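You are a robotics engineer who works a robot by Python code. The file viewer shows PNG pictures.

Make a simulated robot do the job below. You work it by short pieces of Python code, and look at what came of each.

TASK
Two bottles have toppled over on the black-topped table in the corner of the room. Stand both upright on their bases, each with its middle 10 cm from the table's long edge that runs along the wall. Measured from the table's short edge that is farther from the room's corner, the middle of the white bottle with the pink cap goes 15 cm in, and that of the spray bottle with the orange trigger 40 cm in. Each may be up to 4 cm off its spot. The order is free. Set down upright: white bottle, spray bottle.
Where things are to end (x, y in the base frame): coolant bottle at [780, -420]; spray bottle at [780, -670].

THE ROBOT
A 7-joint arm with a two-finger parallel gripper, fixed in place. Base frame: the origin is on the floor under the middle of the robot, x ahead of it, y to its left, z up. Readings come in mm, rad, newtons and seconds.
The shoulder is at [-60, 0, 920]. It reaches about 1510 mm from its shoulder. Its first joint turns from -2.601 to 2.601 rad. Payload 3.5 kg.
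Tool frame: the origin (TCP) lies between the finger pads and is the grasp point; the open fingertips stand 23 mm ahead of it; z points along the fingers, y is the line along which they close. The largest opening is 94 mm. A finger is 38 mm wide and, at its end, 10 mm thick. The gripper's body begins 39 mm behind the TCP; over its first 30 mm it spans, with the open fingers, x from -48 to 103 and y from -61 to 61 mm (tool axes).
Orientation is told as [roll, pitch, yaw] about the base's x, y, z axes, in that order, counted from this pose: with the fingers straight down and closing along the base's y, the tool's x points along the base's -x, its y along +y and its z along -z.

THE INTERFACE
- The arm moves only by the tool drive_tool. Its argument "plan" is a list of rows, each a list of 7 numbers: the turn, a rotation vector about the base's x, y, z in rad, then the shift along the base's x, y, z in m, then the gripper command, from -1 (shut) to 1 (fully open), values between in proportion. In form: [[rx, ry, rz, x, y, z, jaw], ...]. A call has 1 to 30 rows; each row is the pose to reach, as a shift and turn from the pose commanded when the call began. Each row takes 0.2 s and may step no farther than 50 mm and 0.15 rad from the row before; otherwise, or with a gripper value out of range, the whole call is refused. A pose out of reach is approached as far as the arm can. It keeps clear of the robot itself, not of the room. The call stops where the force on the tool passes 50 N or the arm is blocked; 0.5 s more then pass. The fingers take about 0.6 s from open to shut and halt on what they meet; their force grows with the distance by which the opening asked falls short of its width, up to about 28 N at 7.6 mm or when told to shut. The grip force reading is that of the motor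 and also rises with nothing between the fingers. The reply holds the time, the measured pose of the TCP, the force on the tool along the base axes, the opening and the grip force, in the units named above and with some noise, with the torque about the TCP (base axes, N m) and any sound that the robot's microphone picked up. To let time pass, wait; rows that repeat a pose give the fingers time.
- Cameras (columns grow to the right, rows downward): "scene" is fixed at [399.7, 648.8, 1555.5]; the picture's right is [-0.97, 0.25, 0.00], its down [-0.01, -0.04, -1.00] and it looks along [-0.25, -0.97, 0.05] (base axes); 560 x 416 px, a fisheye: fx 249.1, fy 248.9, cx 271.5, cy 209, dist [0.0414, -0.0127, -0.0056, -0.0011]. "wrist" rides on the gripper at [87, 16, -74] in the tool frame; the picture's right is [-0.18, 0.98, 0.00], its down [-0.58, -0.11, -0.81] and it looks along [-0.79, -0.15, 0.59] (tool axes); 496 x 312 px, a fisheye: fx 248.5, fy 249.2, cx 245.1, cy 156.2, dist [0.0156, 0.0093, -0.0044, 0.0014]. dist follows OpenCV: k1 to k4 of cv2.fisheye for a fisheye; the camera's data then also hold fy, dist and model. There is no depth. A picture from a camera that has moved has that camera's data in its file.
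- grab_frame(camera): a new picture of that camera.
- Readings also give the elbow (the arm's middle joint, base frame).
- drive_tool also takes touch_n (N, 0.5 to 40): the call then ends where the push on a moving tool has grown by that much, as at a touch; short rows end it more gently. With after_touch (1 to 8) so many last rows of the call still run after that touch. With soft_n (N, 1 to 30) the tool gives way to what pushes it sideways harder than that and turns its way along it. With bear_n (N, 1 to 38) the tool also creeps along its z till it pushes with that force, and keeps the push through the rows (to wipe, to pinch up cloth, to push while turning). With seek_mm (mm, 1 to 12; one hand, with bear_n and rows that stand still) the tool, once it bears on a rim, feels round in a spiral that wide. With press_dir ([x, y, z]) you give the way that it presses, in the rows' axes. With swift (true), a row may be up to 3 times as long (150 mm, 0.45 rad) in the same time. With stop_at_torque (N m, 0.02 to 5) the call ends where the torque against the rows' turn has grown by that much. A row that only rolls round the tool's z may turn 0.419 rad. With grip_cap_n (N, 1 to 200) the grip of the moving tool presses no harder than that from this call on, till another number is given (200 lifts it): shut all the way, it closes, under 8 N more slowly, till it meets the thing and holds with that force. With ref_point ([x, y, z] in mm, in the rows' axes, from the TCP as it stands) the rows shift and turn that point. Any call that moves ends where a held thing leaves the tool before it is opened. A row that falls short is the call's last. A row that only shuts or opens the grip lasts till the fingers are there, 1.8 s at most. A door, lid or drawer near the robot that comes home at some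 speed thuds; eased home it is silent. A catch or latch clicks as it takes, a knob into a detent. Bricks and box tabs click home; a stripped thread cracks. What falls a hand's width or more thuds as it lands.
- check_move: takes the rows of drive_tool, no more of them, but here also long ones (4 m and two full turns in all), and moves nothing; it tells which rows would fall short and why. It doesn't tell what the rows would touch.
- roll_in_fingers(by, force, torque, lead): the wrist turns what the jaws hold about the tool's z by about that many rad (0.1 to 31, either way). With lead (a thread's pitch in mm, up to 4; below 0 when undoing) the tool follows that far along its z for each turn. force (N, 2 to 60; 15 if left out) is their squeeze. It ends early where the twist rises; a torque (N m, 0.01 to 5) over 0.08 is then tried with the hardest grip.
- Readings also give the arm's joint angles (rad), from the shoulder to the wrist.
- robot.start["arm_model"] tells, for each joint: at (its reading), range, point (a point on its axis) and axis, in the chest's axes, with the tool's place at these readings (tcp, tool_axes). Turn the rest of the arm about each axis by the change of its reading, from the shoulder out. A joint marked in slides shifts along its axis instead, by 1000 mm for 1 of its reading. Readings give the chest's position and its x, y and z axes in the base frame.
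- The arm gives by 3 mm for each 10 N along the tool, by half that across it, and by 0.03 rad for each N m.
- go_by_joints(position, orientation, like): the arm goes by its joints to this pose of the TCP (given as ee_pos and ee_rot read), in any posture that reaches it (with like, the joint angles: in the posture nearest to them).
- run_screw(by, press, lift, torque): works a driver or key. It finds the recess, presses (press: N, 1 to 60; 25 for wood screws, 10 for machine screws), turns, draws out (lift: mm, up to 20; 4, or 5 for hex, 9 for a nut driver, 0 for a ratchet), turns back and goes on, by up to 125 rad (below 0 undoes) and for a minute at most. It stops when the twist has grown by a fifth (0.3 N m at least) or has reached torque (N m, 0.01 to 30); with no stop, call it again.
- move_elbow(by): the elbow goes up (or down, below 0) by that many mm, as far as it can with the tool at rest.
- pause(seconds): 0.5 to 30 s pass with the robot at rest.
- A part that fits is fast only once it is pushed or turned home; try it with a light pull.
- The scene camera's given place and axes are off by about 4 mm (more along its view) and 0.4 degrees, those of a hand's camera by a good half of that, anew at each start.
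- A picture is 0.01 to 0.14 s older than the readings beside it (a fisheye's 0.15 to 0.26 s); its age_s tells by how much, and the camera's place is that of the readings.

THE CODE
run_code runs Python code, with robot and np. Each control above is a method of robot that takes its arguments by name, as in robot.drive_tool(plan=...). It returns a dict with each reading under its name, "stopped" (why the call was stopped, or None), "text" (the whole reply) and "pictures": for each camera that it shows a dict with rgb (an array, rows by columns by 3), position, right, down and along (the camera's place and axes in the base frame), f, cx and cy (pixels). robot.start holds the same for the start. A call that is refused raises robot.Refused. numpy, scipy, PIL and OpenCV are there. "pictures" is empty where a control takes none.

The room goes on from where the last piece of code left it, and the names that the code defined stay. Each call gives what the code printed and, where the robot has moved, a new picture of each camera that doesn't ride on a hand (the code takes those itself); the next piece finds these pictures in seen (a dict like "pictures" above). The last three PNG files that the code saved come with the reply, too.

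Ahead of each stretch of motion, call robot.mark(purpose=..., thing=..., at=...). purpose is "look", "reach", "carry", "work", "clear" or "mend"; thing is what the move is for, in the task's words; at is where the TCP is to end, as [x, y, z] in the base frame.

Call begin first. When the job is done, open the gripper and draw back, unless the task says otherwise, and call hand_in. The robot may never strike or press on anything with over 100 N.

Request:
begin()

```text
The code runs in /workdir/runs/start0.
t: 0.0
ee_pos: [772.8, 92.2, 767.2]
ee_rot: [0.001, 0.0, 0.0]
wrist_force: [0.3, 0.1, -0.3]
ft_torque: [-0.02, -0.03, 0.04]
finger_gap: 93.9
grip_force: 0.0
joint angles: [-0.11, 1.593, 0.134, 0.164, 0.0, -1.593, 0.11]
elbow: [674.2, 82.1, 937.6]
chest position: [-60.1, 0.6, 918.7]
chest axes: [[1.0, 0.0, 0.0002], [0.0, 1.0, -0.0003], [-0.0002, 0.0003, 1.0]]
at 0 s; pictures: scene
```

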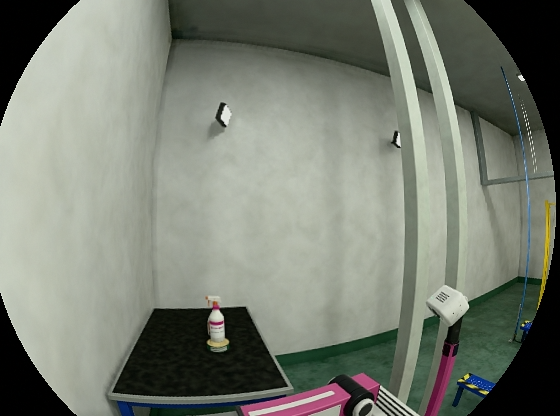

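```python
from PIL import Image
import cv2
print(robot.start.keys())
print(robot.start["arm_model"])
for k,v in robot.start.items():
    if k not in("pictures","arm_model"): print(k,v)
s=robot.grab_frame(camera="scene"); w=robot.grab_frame(camera="wrist")
print(s["text"]); print(w["text"])
S0=s["pictures"]["scene"]; W0=w["pictures"]["wrist"]
print({k:v for k,v in S0.items() if k!='rgb'});print({k:v for k,v in W0.items() if k!='rgb'})
Image.fromarray(S0["rgb"]).crop((90,270,330,416)).resize((1440,876),Image.BICUBIC).save("s.png")
Image.fromarray(W0["rgb"]).resize((1488,936),Image.BICUBIC).save("w.png")
```

```text
dict_keys(['stopped', 'text', 't', 'ee_pos', 'ee_rot', 'wrist_force', 'ft_torque', 'finger_gap', 'grip_force', 'joint angles', 'elbow', 'chest position', 'chest axes', 'pictures', 'arm_model'])
{'at': [-0.11013, 1.59418, 0.13369, 0.16476, -0.00017, -1.59383, 0.10996], 'range': [[-2.56563, 2.56563], [0.66323, 2.40855], [0.0, 0.40143], [0.0, 0.40143], [-2.86234, 2.86234], [-2.00713, 2.00713], [-3.00197, 3.00197]], 'point': [[0.1, -0.3, -129.1], [0.2, -0.3, 0.9], [550.3, 60.5, 13.8], [733.9, 80.8, 18.1], [733.9, 80.8, 18.1], [833.2, 91.8, 20.4], [833.3, 91.8, -44.6]], 'axis': [[-0.0002, 0.0003, -1.0], [0.1099, -0.9939, -0.0004], [0.9937, 0.1099, 0.0233], [0.9937, 0.1099, 0.0233], [0.9937, 0.1099, 0.0233], [0.1099, -0.9939, -0.0003], [0.0001, 0.0003, -1.0]], 'slides': [False, False, True, True, False, False, False], 'tcp': [833.3, 91.9, -151.6], 'tool_axes': [[-1.0, -0.0002, -0.0001], [-0.0002, 1.0, 0.0003], [0.0001, 0.0003, -1.0]]}
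stopped None
text t: 0.0
ee_pos: [772.8, 92.2, 767.2]
ee_rot: [0.001, 0.0, 0.0]
wrist_force: [0.3, 0.1, -0.3]
ft_torque: [-0.02, -0.03, 0.04]
finger_gap: 93.9
grip_force: 0.0
joint angles: [-0.11, 1.593, 0.134, 0.164, 0.0, -1.593, 0.11]
elbow: [674.2, 82.1, 937.6]
chest position: [-60.1, 0.6, 918.7]
chest axes: [[1.0, 0.0, 0.0002], [0.0, 1.0, -0.0003], [-0.0002, 0.0003, 1.0]]
t 0.0
ee_pos [772.8, 92.2, 767.2]
ee_rot [0.001, 0.0, 0.0]
wrist_force [0.3, 0.1, -0.3]
ft_torque [-0.02, -0.03, 0.04]
finger_gap 93.9
grip_force 0.0
joint angles [-0.11, 1.593, 0.134, 0.164, 0.0, -1.593, 0.11]
elbow [674.2, 82.1, 937.6]
chest position [-60.1, 0.6, 918.7]
chest axes [[1.0, 0.0, 0.0002], [0.0, 1.0, -0.0003], [-0.0002, 0.0003, 1.0]]
taken
taken
{'position': array([ 399.7,  648.8, 1555.5]), 'right': array([-0.967 ,  0.2549,  0.    ]), 'down': array([-0.0116, -0.0441, -0.999 ]), 'along': array([-0.2547, -0.9659,  0.0456]), 'f': 249.1, 'cx': 271.5, 'cy': 209.0, 'fy': 248.9, 'dist': array([ 0.0414, -0.0127, -0.0056, -0.0011]), 'model': 'fisheye', 'age_s': 0.233}
{'position': array([685.9, 109.8, 841.3]), 'right': array([1.843e-01, 9.828e-01, 6.000e-04]), 'down': array([ 0.5822, -0.1097,  0.8055]), 'along': array([ 0.7918, -0.1481, -0.5925]), 'f': 248.5, 'cx': 245.1, 'cy': 156.2, 'fy': 249.2, 'dist': array([ 0.0156,  0.0093, -0.0044,  0.0014]), 'model': 'fisheye', 'age_s': 0.204}
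at 0 s; pictures: s.png, w.png
```

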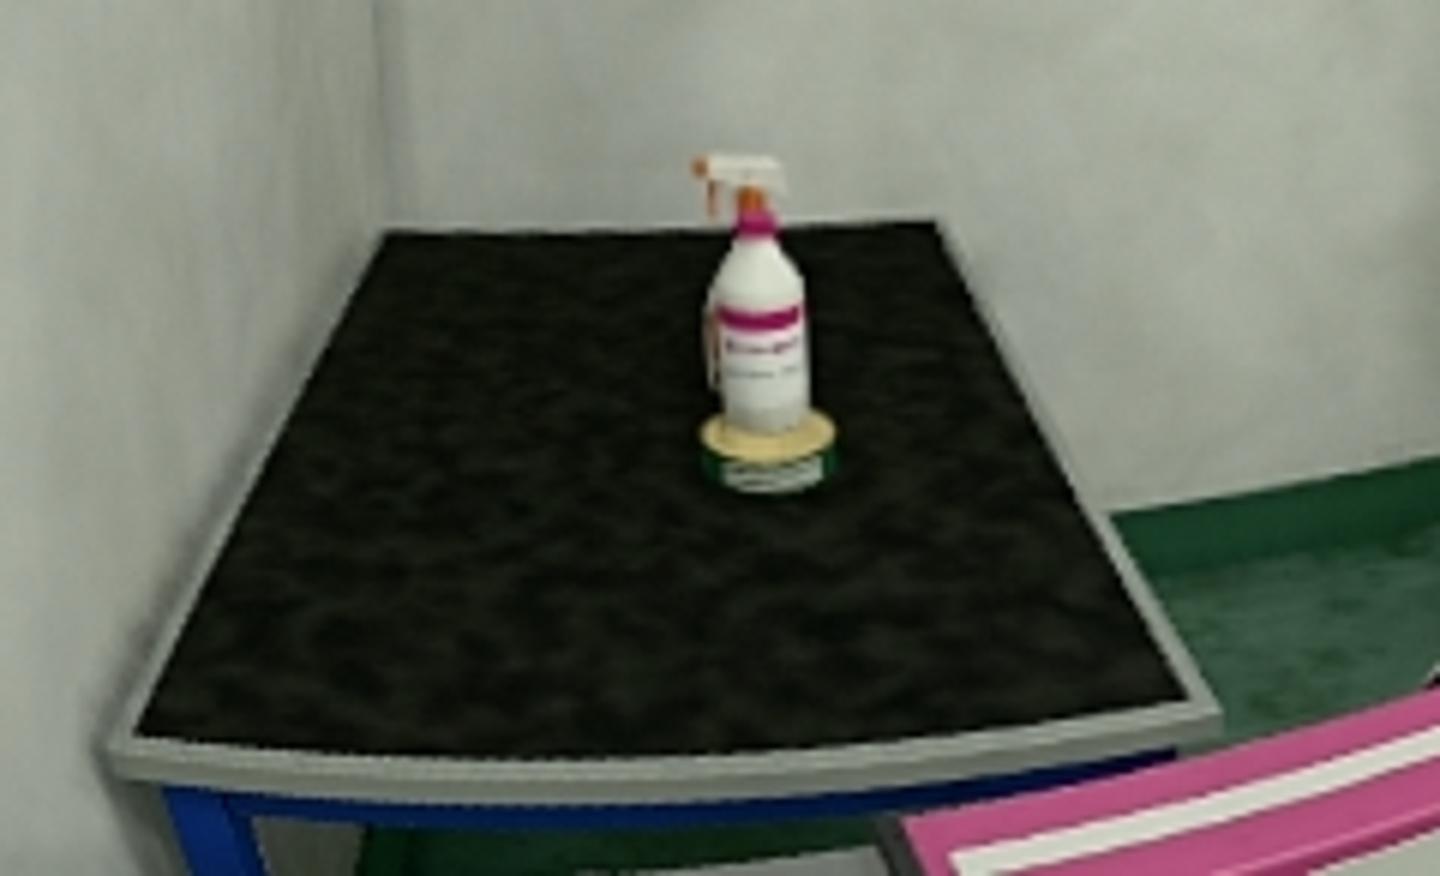

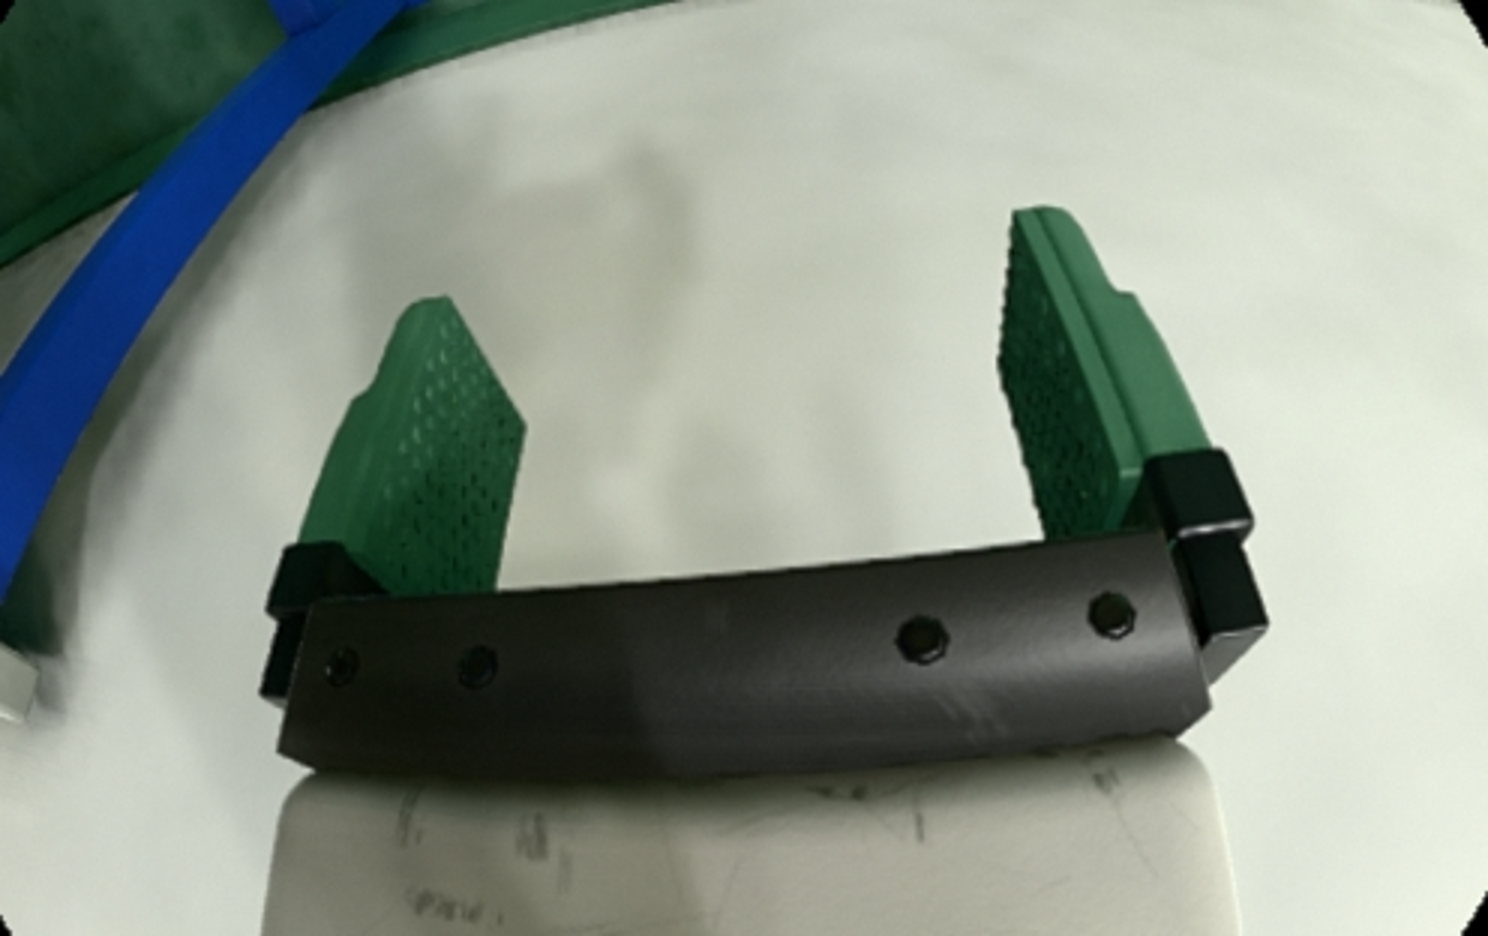

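```python
def ray(P,u,v):
    K=np.array([[P['f'],0,P['cx']],[0,P['fy'],P['cy']],[0,0,1.]])
    x=(u-P['cx'])/P['f']; y=(v-P['cy'])/P['fy']
    td=np.hypot(x,y); th=td; k=P['dist']
    for i in range(30):
        f=th*(1+k[0]*th**2+k[1]*th**4+k[2]*th**6+k[3]*th**8)-td
        df=1+3*k[0]*th**2+5*k[1]*th**4+7*k[2]*th**6+9*k[3]*th**8
        th-=f/df
    s=np.sin(th)/max(td,1e-9)
    return x*s*np.array(P['right'])+y*s*np.array(P['down'])+np.cos(th)*np.array(P['along'])
def proj(P,X):
    X=np.atleast_2d(np.array(X,float))-P['position']
    a=X@P['right'];b=X@P['down'];c=X@P['along']
    r=np.hypot(a,b);th=np.arctan2(r,c);k=P['dist']
    td=th*(1+k[0]*th**2+k[1]*th**4+k[2]*th**6+k[3]*th**8)
    return np.stack([P['cx']+P['f']*td*a/np.maximum(r,1e-9),P['cy']+P['fy']*td*b/np.maximum(r,1e-9)],1)
def hit(P,u,v,z,ax=2):
    d=ray(P,u,v);return P['position']+d*(z-P['position'][ax])/d[ax]
def avg(cam,n=8):
    fr=[robot.grab_frame(camera=cam)["pictures"][cam] for i in range(n)]
    P=dict(fr[-1]);P['rgb']=np.mean([f['rgb'].astype(float) for f in fr],0).round().astype(np.uint8);return P
S0=avg("scene",12)
def c2(x,y): return (90+(x+.5)/6-.5,270+(y+.5)/6-.5)
for nm,p in dict(nl=(108,748),nr=(1220,708),fl=(380,226),fr=(945,214)).items():
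    print(nm,[hit(S0,*c2(*p),z).round() for z in (700,720,750,800)])
Image.fromarray(S0["rgb"]).crop((190,285,250,360)).resize((960,1200),Image.LANCZOS).save("s.png")
Image.fromarray(S0["rgb"]).resize((1680,1248),Image.LANCZOS).save("s2.png")
```

```text
nl [array([ 946., -378.,  700.]), array([ 933., -354.,  720.]), array([ 914., -318.,  750.]), array([ 882., -258.,  800.])]
nr [array([  15., -386.,  700.]), array([  24., -362.,  720.]), array([  37., -326.,  750.]), array([  60., -265.,  800.])]
fl [array([  957., -1751.,   700.]), array([  944., -1695.,   720.]), array([  924., -1610.,   750.]), array([  892., -1470.,   800.])]
fr [array([   19., -1753.,   700.]), array([   28., -1696.,   720.]), array([   42., -1612.,   750.]), array([   64., -1472.,   800.])]
at 0 s; pictures: s.png, s2.png
```

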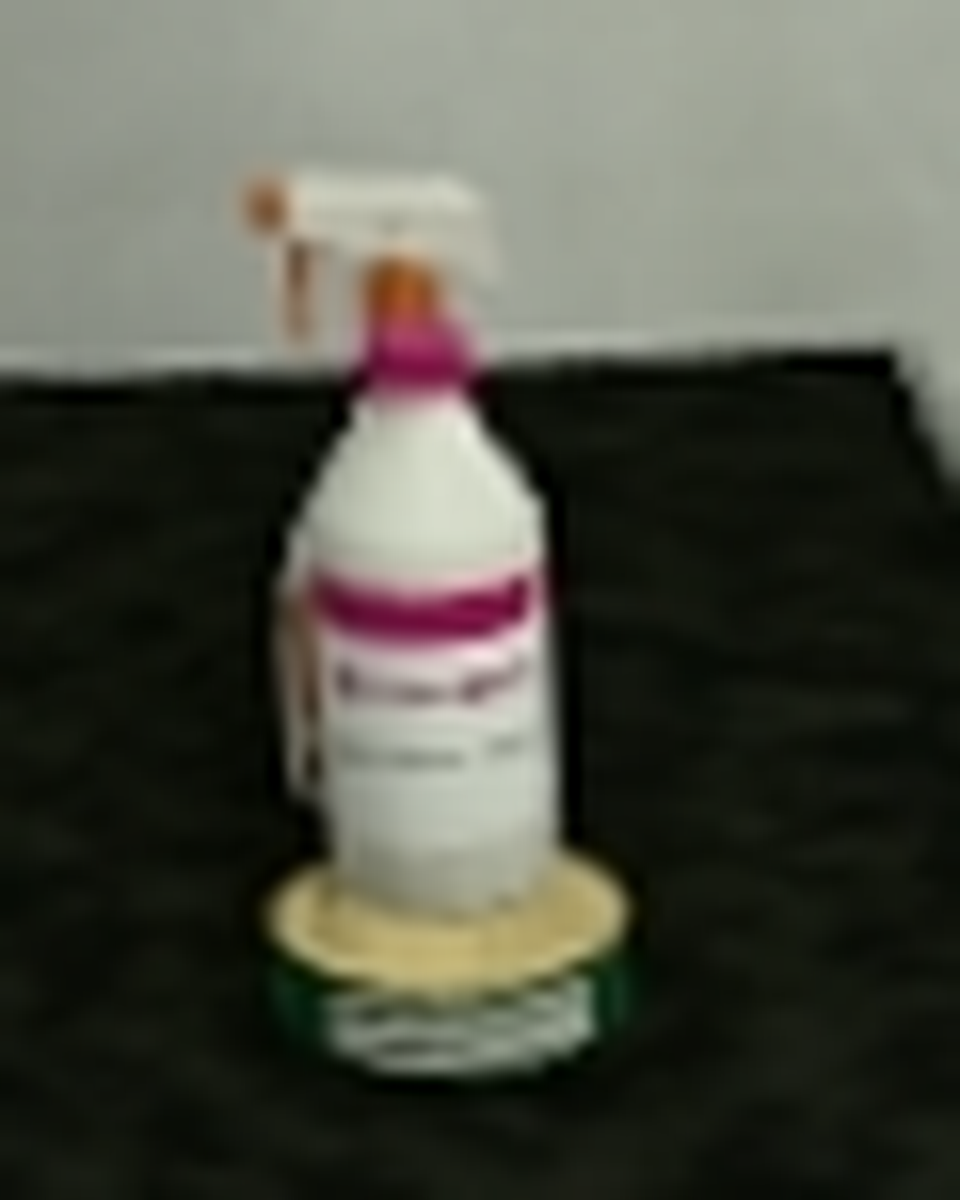

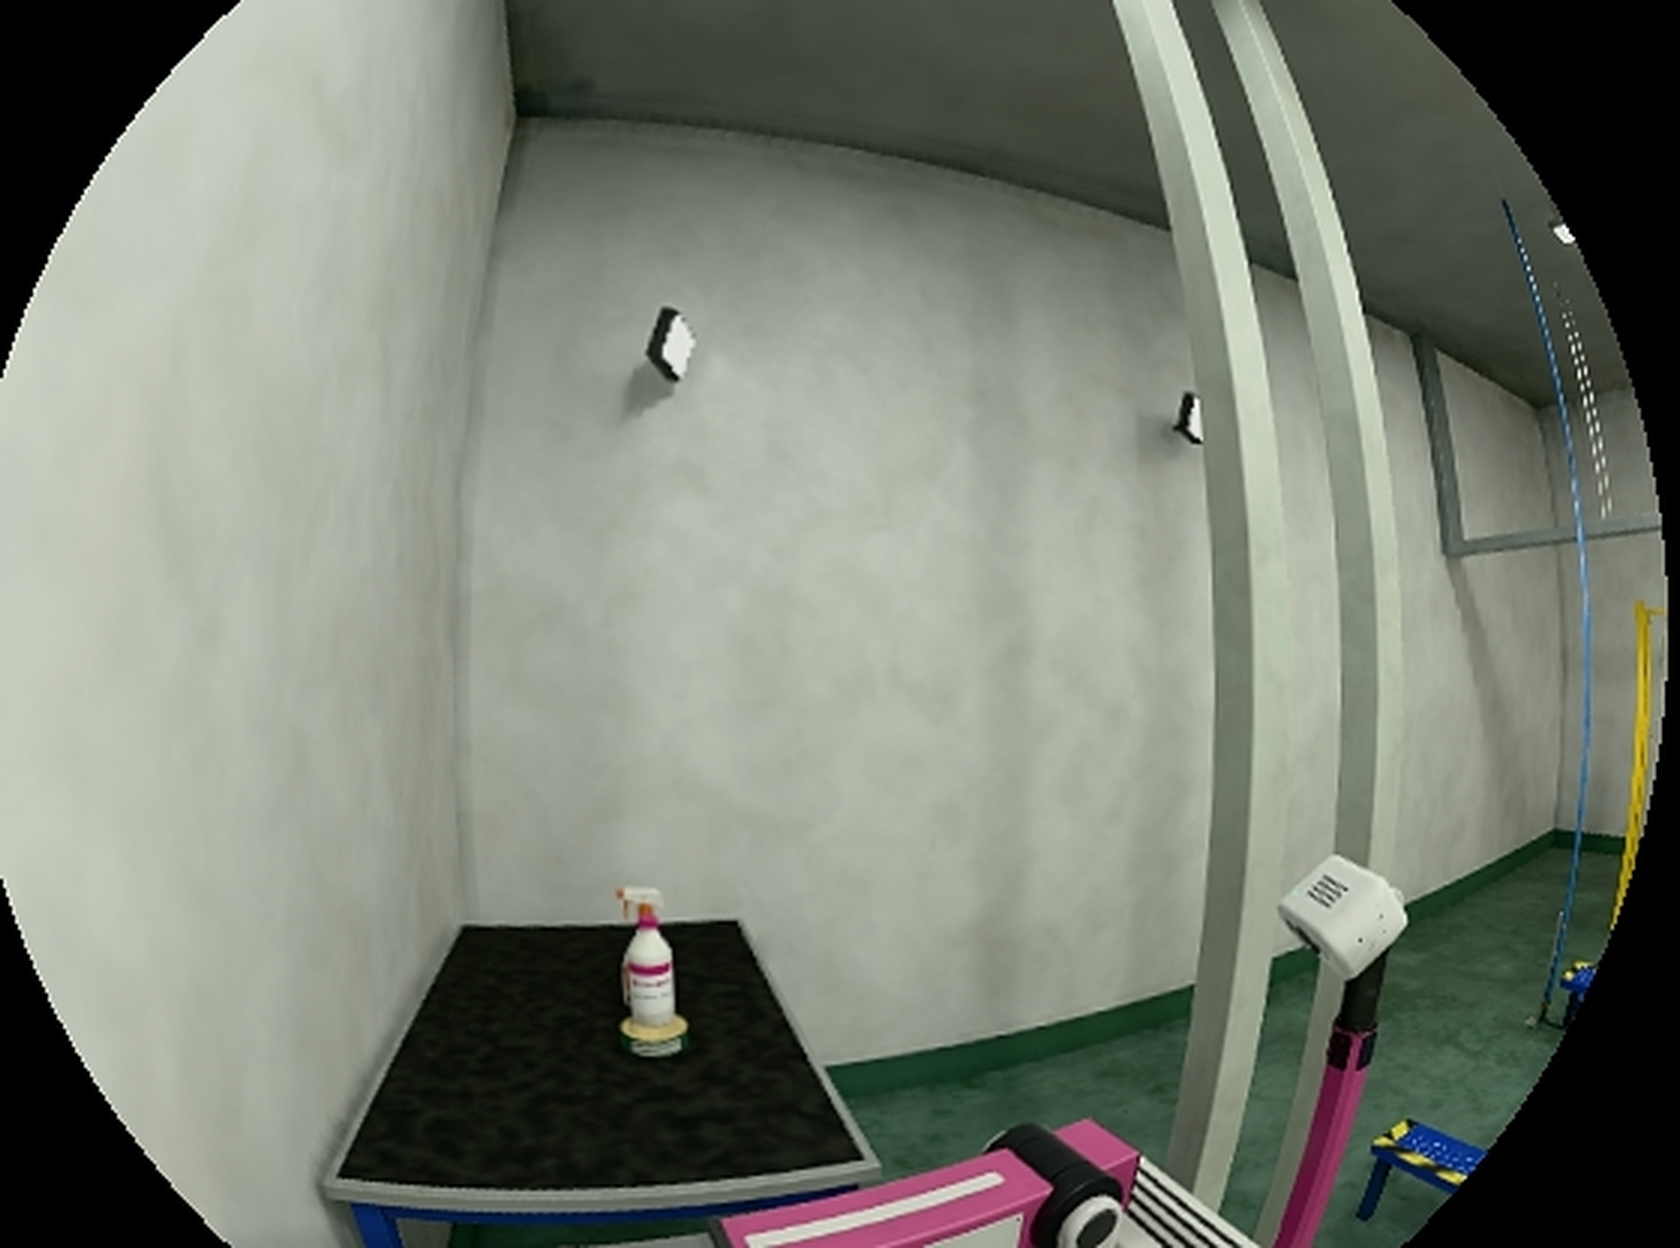

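```python
from scipy.spatial.transform import Rotation as Ro, Slerp
def c3(x,y): return (190+(x+.5)/16-.5,285+(y+.5)/16-.5)
zt=797
print('tin front bottom',hit(S0,*c3(455,1085),zt))
for z in (830,840,850): print('tin top',z,hit(S0,*c3(450,912),z),hit(S0,*c3(268,915),z),hit(S0,*c3(632,908),z),hit(S0,*c3(452,995),z))
for y in (-700,-740,-780):
    print(y,'cap top',hit(S0,*c3(418,335),y,1),'cap bot',hit(S0,*c3(420,385),y,1),'L',hit(S0,*c3(315,650),y,1),'R',hit(S0,*c3(552,650),y,1))
for y in (-850,-900,-950,-1000):
    print(y,'spray top',hit(S0,*c3(400,180),y,1),'collar',hit(S0,*c3(402,285),y,1),'noz',hit(S0,*c3(250,205),y,1),'bot',hit(S0,*c3(295,790),y,1))
R0=np.diag([-1.,1,-1])
def Rof(rpy): return Ro.from_euler('xyz',rpy).as_matrix()@R0
print(robot.check_move(plan=[[0,0,-0.3,-0.06,-0.1,0.25,1],[0,0,-1.2,-0.32,-0.6,0.46,1]])["text"])
```

```text
tin front bottom [ 364.99841335 -677.96513291  797.        ]
tin top 830 [ 360.46547295 -753.07025257  830.        ] [ 428.30913477 -757.17957149  830.        ] [ 292.75496575 -747.70234019  830.        ] [ 363.57577895 -686.75319922  830.        ]
tin top 840 [ 361.00626588 -733.74743723  840.        ] [ 427.91479797 -737.80011495  840.        ] [ 294.22905306 -728.453514    840.        ] [ 364.07370068 -668.34447146  840.        ]
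tin top 850 [ 361.54705881 -714.42462189  850.        ] [ 427.52046117 -718.42065842  850.        ] [ 295.70314037 -709.20468781  850.        ] [ 364.5716224  -649.93574369  850.        ]
-700 cap top [ 362.31013179 -700.         1082.86868177] cap bot [ 362.37676491 -700.         1064.26675242] L [ 403.92836565 -700.          964.78874566] R [ 320.44679344 -700.          960.76125534]
-740 cap top [ 361.20129821 -740.         1068.85233189] cap bot [ 361.26990741 -740.         1049.69874389] L [ 404.05376202 -740.          947.27061831] R [ 318.0964611  -740.          943.12368877]
-780 cap top [ 360.09246463 -780.         1054.835982  ] cap bot [ 360.1630499  -780.         1035.13073536] L [ 404.1791584  -780.          929.75249095] R [ 315.74612876 -780.          925.4861222 ]
-850 spray top [ 362.65197178 -850.         1093.55824332] collar [ 363.48458939 -850.         1051.00762042] noz [ 420.26864012 -850.         1085.07883132] bot [ 415.85657749 -850.          838.00309338]
-900 spray top [ 361.41604877 -900.         1078.14785645] collar [ 362.27644252 -900.         1034.17774387] noz [ 420.95481039 -900.         1069.38557109] bot [ 416.39556126 -900.          814.06738125]
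-950 spray top [ 360.18012575 -950.         1062.73746959] collar [ 361.06829565 -950.         1017.34786732] noz [ 421.64098067 -950.         1053.69231086] bot [ 416.93454503 -950.          790.13166913]
-1000 spray top [  358.94420274 -1000.          1047.32708272] collar [  359.86014877 -1000.          1000.51799076] noz [  422.32715094 -1000.          1037.99905063] bot [  417.4735288 -1000.          766.195957 ]
would fall short: row 2 (row 2: the arm would meet the robot's body; short by 451.0 mm and 0.681 rad; no clear posture reaches the last pose from here; it does with the tool turned by [-0.105, -0.244, 0.0] rad about the base axes)
at 0 s; pictures: scene
```

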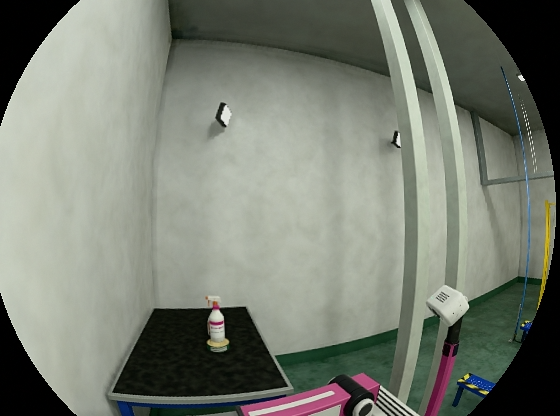

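```python
from scipy.special import comb
def Rt(yaw,tilt): # deg; tilt swings the fingers from down toward the heading
    return Ro.from_euler('z',yaw,degrees=True).as_matrix()@Ro.from_euler('y',-tilt,degrees=True).as_matrix()@R0
cur=robot.start
def pose(r): return np.array(r['ee_pos'],float),Rof(r['ee_rot'])
def path(ctrl,R1,jaw0,jaw1=None,p0=None,Ra=None,vmax=45,wmax=0.13,nmin=3):
    if p0 is None: p0,Ra=pose(cur)
    if jaw1 is None: jaw1=jaw0
    C=np.array([p0]+list(ctrl),float);m=len(C)-1
    t=np.linspace(0,1,400);B=sum(comb(m,i)*(t**i*(1-t)**(m-i))[:,None]*C[i] for i in range(m+1))
    L=np.r_[0,np.cumsum(np.linalg.norm(np.diff(B,axis=0),axis=1))]
    rv=Ro.from_matrix(R1@Ra.T).as_rotvec()
    for n in range(nmin,31):
        k=np.arange(n)+.5; v=np.minimum(1,np.minimum(k+.3,n-k+.3)/3.); s=np.cumsum(v)/v.sum()
        ds=np.diff(np.r_[0,s]).max()
        if ds*L[-1]<=vmax and ds*np.linalg.norm(rv)<=wmax: break
    P=np.stack([np.interp(s*L[-1],L,B[:,i]) for i in range(3)],1)
    return [[*map(float,rv*si),*map(float,(p-p0)/1000),float(jaw0+(jaw1-jaw0)*si)] for si,p in zip(s,P)],P
rows,P=path([[765,40,1000],[700,-250,1110],[500,-520,1115]],Rt(-112,25),1)
print(P.round());print(robot.check_move(plan=rows)["text"])
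p0,Ra=pose(cur)
def absrow(p,R,j=1):
    p0,Ra=pose(cur);return [*map(float,Ro.from_matrix(R@Ra.T).as_rotvec()),*map(float,(np.array(p)-p0)/1000),j]
for tl in (0,15,25):
    print(tl,robot.check_move(plan=rows[3::4]+[rows[-1],absrow([361,-740,1115],Rt(-112,tl)),absrow([361,-740,1060],Rt(-112,tl)),absrow([361,-740,1100],Rt(-112,tl)),absrow([780,-420,1060],Rt(-90,tl)),absrow([780,-420,1020],Rt(-90,tl))])["text"])
```

```text
[[ 772.   89.  779.]
 [ 771.   82.  804.]
 [ 768.   66.  841.]
 [ 763.   44.  879.]
 [ 756.   18.  913.]
 [ 748.  -12.  944.]
 [ 738.  -45.  972.]
 [ 727.  -79.  996.]
 [ 715. -116. 1018.]
 [ 701. -153. 1036.]
 [ 685. -190. 1053.]
 [ 669. -229. 1067.]
 [ 651. -267. 1078.]
 [ 632. -305. 1088.]
 [ 612. -343. 1097.]
 [ 591. -381. 1103.]
 [ 569. -419. 1108.]
 [ 545. -455. 1112.]
 [ 522. -489. 1114.]
 [ 507. -511. 1115.]
 [ 500. -520. 1115.]]
every row is in reach
0 every row is in reach
15 every row is in reach
25 every row is in reach
at 0 s; pictures: scene
```

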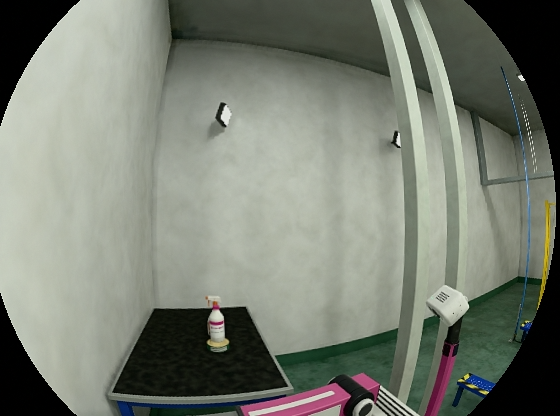

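```python
robot.mark(purpose="reach",thing="white bottle with the pink cap",at=[361,-740,1060])
cur=robot.drive_tool(plan=rows);print(cur["text"])
robot.grab_frame(camera="wrist")
W1=avg("wrist",6);S1=avg("scene",6)
print({k:v for k,v in W1.items() if k!='rgb'})
Image.fromarray(W1["rgb"]).resize((1488,936),Image.BICUBIC).save("w.png")
Image.fromarray(S1["rgb"]).crop((90,230,330,416)).resize((1440,1116),Image.BICUBIC).save("s.png")
```

```text
t: 5.3
ee_pos: [500.9, -520.2, 1114.0]
ee_rot: [-0.001, -0.434, -1.95]
wrist_force: [0.2, -0.3, 0.7]
ft_torque: [0.01, -0.01, -0.01]
finger_gap: 93.9
grip_force: 0.1
joint angles: [0.654, 2.012, 0.127, 0.154, -0.438, -1.862, 1.136]
elbow: [455.7, -396.8, 1230.1]
joints allow a turn about the tool's z of: [1.745, -1.047]
chest position: [-59.8, -0.5, 919.0]
chest axes: [[1.0, -0.0001, 0.0003], [0.0001, 1.0, 0.0006], [-0.0003, -0.0006, 1.0]]
{'position': array([ 557. , -422.8, 1144.8]), 'right': array([ 0.8498, -0.5217,  0.0745]), 'down': array([-0.1683, -0.1348,  0.9765]), 'along': array([-0.4993, -0.8424, -0.2024]), 'f': 248.5, 'cx': 245.1, 'cy': 156.2, 'fy': 249.2, 'dist': array([ 0.0156,  0.0093, -0.0044,  0.0014]), 'model': 'fisheye', 'age_s': 0.2}
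at 5 s; pictures: scene, w.png, s.png
```

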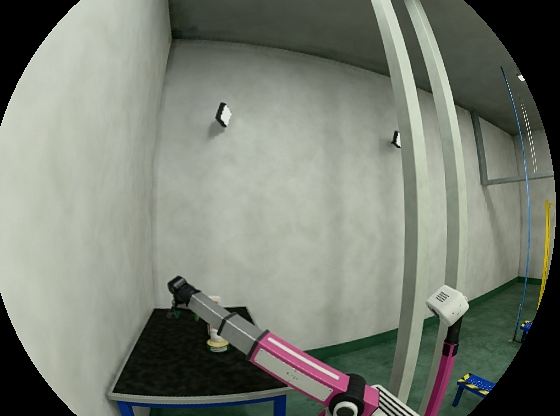

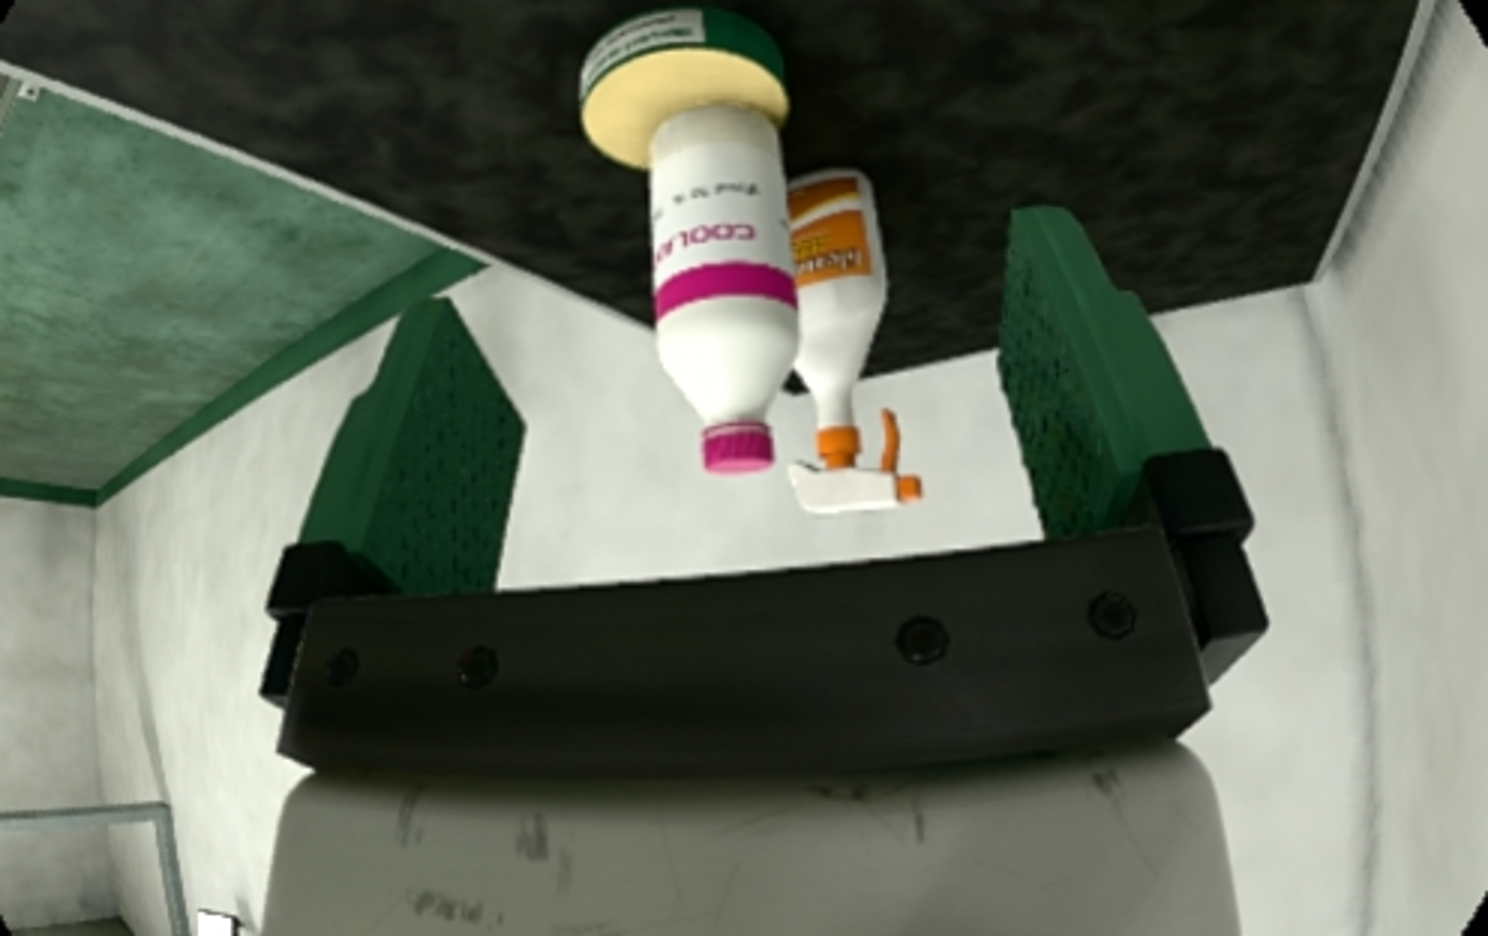

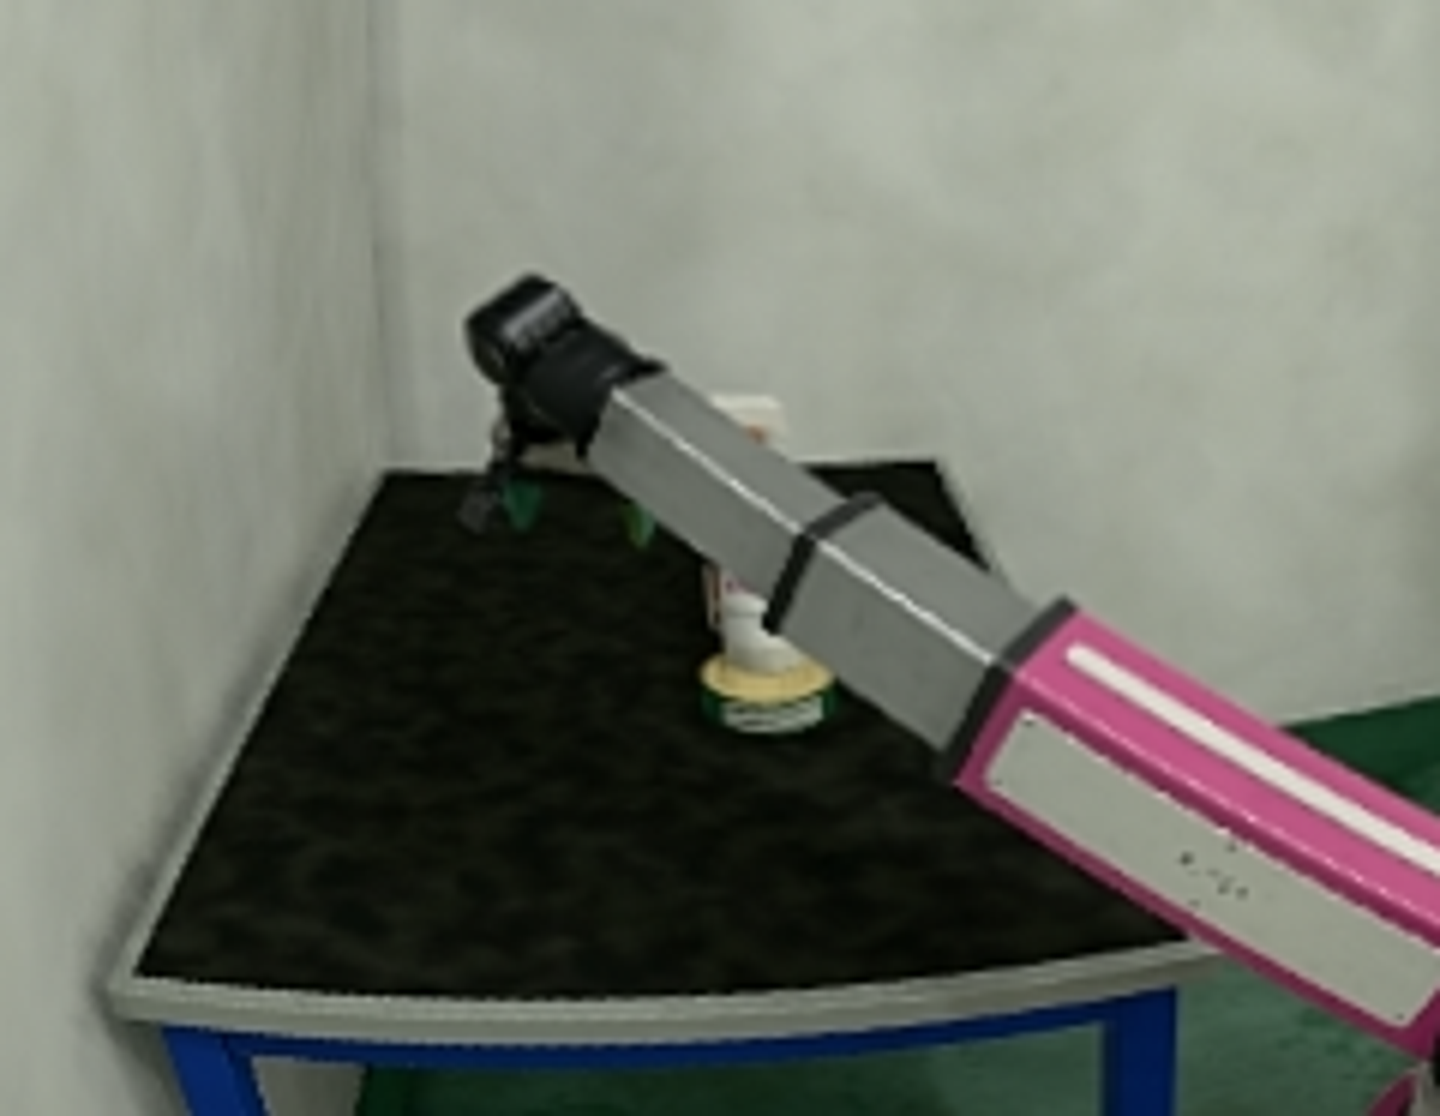

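```python
def zoom(P,box,k,fn,pts=None):
    im=np.array(Image.fromarray(P['rgb']).crop(box).resize(((box[2]-box[0])*k,(box[3]-box[1])*k),Image.BICUBIC))
    if pts is not None:
        for u,v in proj(P,pts):
            cv2.circle(im,(int(round((u-box[0]+.5)*k)),int(round((v-box[1]+.5)*k))),2,(0,120,255),-1)
    Image.fromarray(im).save(fn)
    return lambda x,y:(box[0]+(x+.5)/k-.5,box[1]+(y+.5)/k-.5)
def tri(obs):
    A=np.zeros((3,3));b=np.zeros(3)
    for P,uv in obs:
        d=ray(P,*uv);d/=np.linalg.norm(d);M=np.eye(3)-np.outer(d,d);A+=M;b+=M@P['position']
    X=np.linalg.solve(A,b)
    return X.round(1),[(proj(P,X)[0]-uv).round(1) for P,uv in obs]
z1=zoom(W1,(180,0,330,180),7,"w.png")
w3=lambda x,y:((x+.5)/3-.5,(y+.5)/3-.5)
print('cap top',tri([(S0,c3(418,335)),(W1,w3(739,463))]))
print('tin top',tri([(S0,c3(450,912)),(W1,w3(685,112))]))
print('nozzle',tri([(S0,c3(265,205)),(W1,w3(909,488))]))
print('collar',tri([(S0,c3(402,300)),(W1,w3(838,441))]))
print('trig tip',tri([(S0,c3(296,335)),(W1,w3(886,410))]))
print('table far left',tri([(S0,c2(388,232)),(W1,w3(1311,281))]))
```

```text
cap top (array([ 360.6, -758. , 1061.8]), [array([0. , 0.1]), array([0.2, 0.4])])
tin top (array([ 359.8, -728.4,  845.2]), [array([ 0.2, -0.3]), array([ 0.3, -1.4])])
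nozzle (array([ 413.7, -885.3, 1071. ]), [array([0.2, 0.4]), array([0.9, 1.3])])
collar (array([ 362.2, -895.1, 1027.4]), [array([0.1, 0.3]), array([0.4, 0.9])])
trig tip (array([ 404.6, -882.8, 1017.3]), [array([0.1, 0.5]), array([0.6, 1.4])])
table far left (array([  919.7, -1646.3,   729.5]), [array([ 0.1, -0.2]), array([ 0. , -0.4])])
at 5 s; pictures: w.png
```

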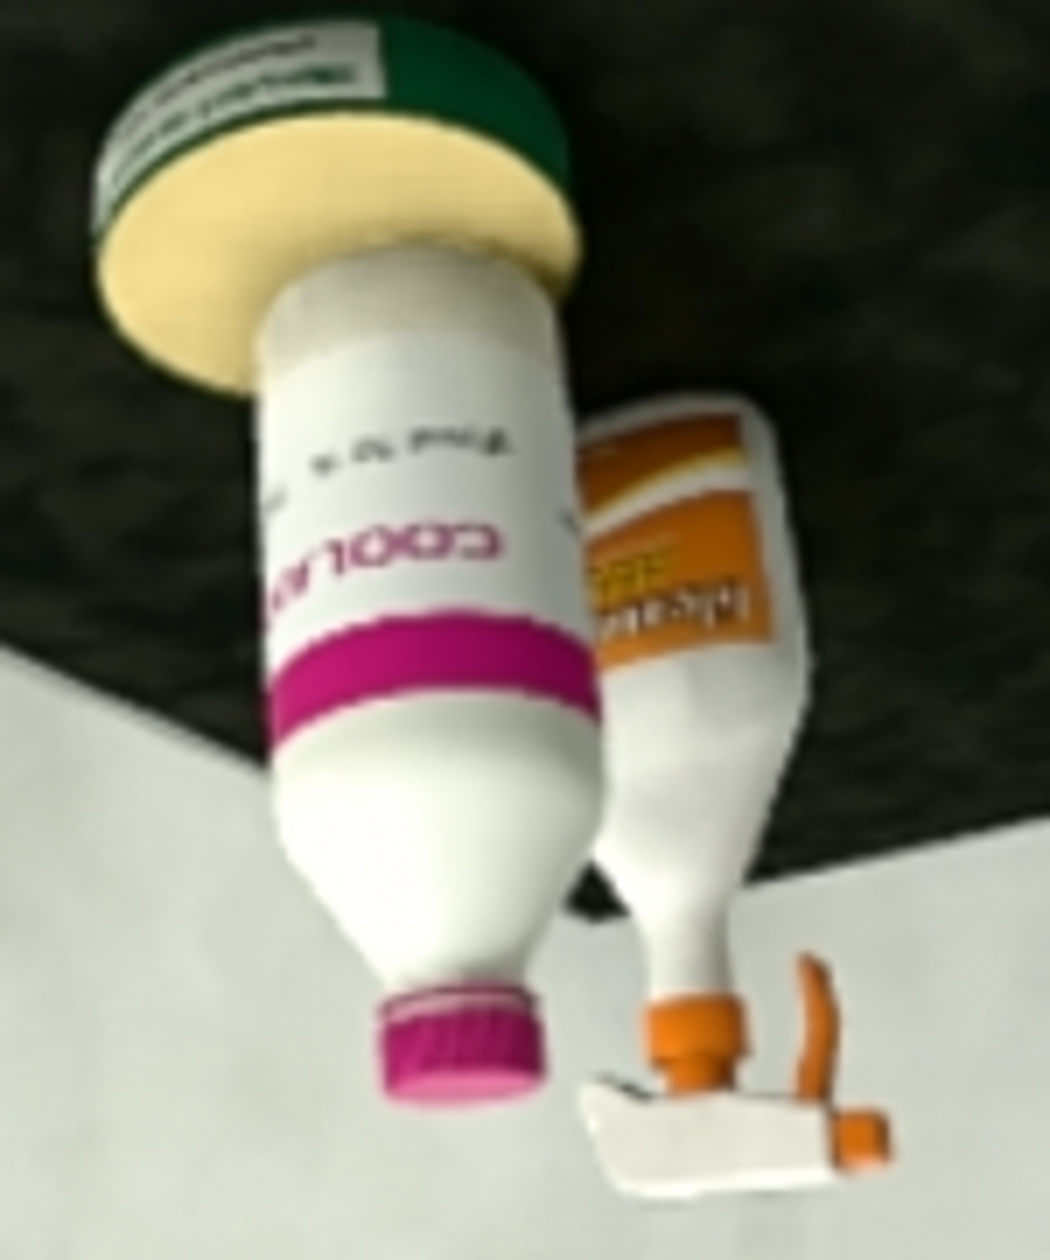

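```python
rows,P=path([[420,-620,1108],[380,-698,1085]],Rt(-106,7),1)
print(P.round(),robot.check_move(plan=rows)["text"])
cur=robot.drive_tool(plan=rows);print(cur["text"])
robot.grab_frame(camera="wrist")
W2=avg("wrist",6)
print({k:v for k,v in W2.items() if k!='rgb'})
z2=zoom(W2,(0,0,496,312),3,"w.png",[[360.6,-758,1061.8]])
z2b=zoom(W2,(170,80,370,220),7,"w2.png")
```

```text
[[ 494. -528. 1113.]
 [ 480. -547. 1112.]
 [ 458. -575. 1109.]
 [ 436. -607. 1105.]
 [ 414. -639. 1099.]
 [ 396. -669. 1093.]
 [ 385. -689. 1088.]
 [ 380. -698. 1085.]] every row is in reach
t: 7.4
ee_pos: [381.4, -697.8, 1085.7]
ee_rot: [-0.003, -0.122, -1.853]
wrist_force: [-0.6, -0.1, 0.4]
ft_torque: [0.01, 0.03, 0.0]
finger_gap: 93.9
grip_force: 0.0
joint angles: [0.988, 1.965, 0.157, 0.182, -0.099, -1.885, 0.833]
elbow: [335.3, -601.0, 1218.7]
joints allow a turn about the tool's z of: [2.094, -1.047]
chest position: [-59.9, -0.8, 919.0]
chest axes: [[1.0, 0.0, 0.0004], [0.0, 1.0, 0.0009], [-0.0004, -0.0009, 1.0]]
{'position': array([ 422.9, -610.8, 1148. ]), 'right': array([ 0.8923, -0.4509,  0.0207]), 'down': array([-0.237 , -0.4291,  0.8716]), 'along': array([-0.3841, -0.7827, -0.4897]), 'f': 248.5, 'cx': 245.1, 'cy': 156.2, 'fy': 249.2, 'dist': array([ 0.0156,  0.0093, -0.0044,  0.0014]), 'model': 'fisheye', 'age_s': 0.192}
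at 7 s; pictures: scene, w.png, w2.png
```

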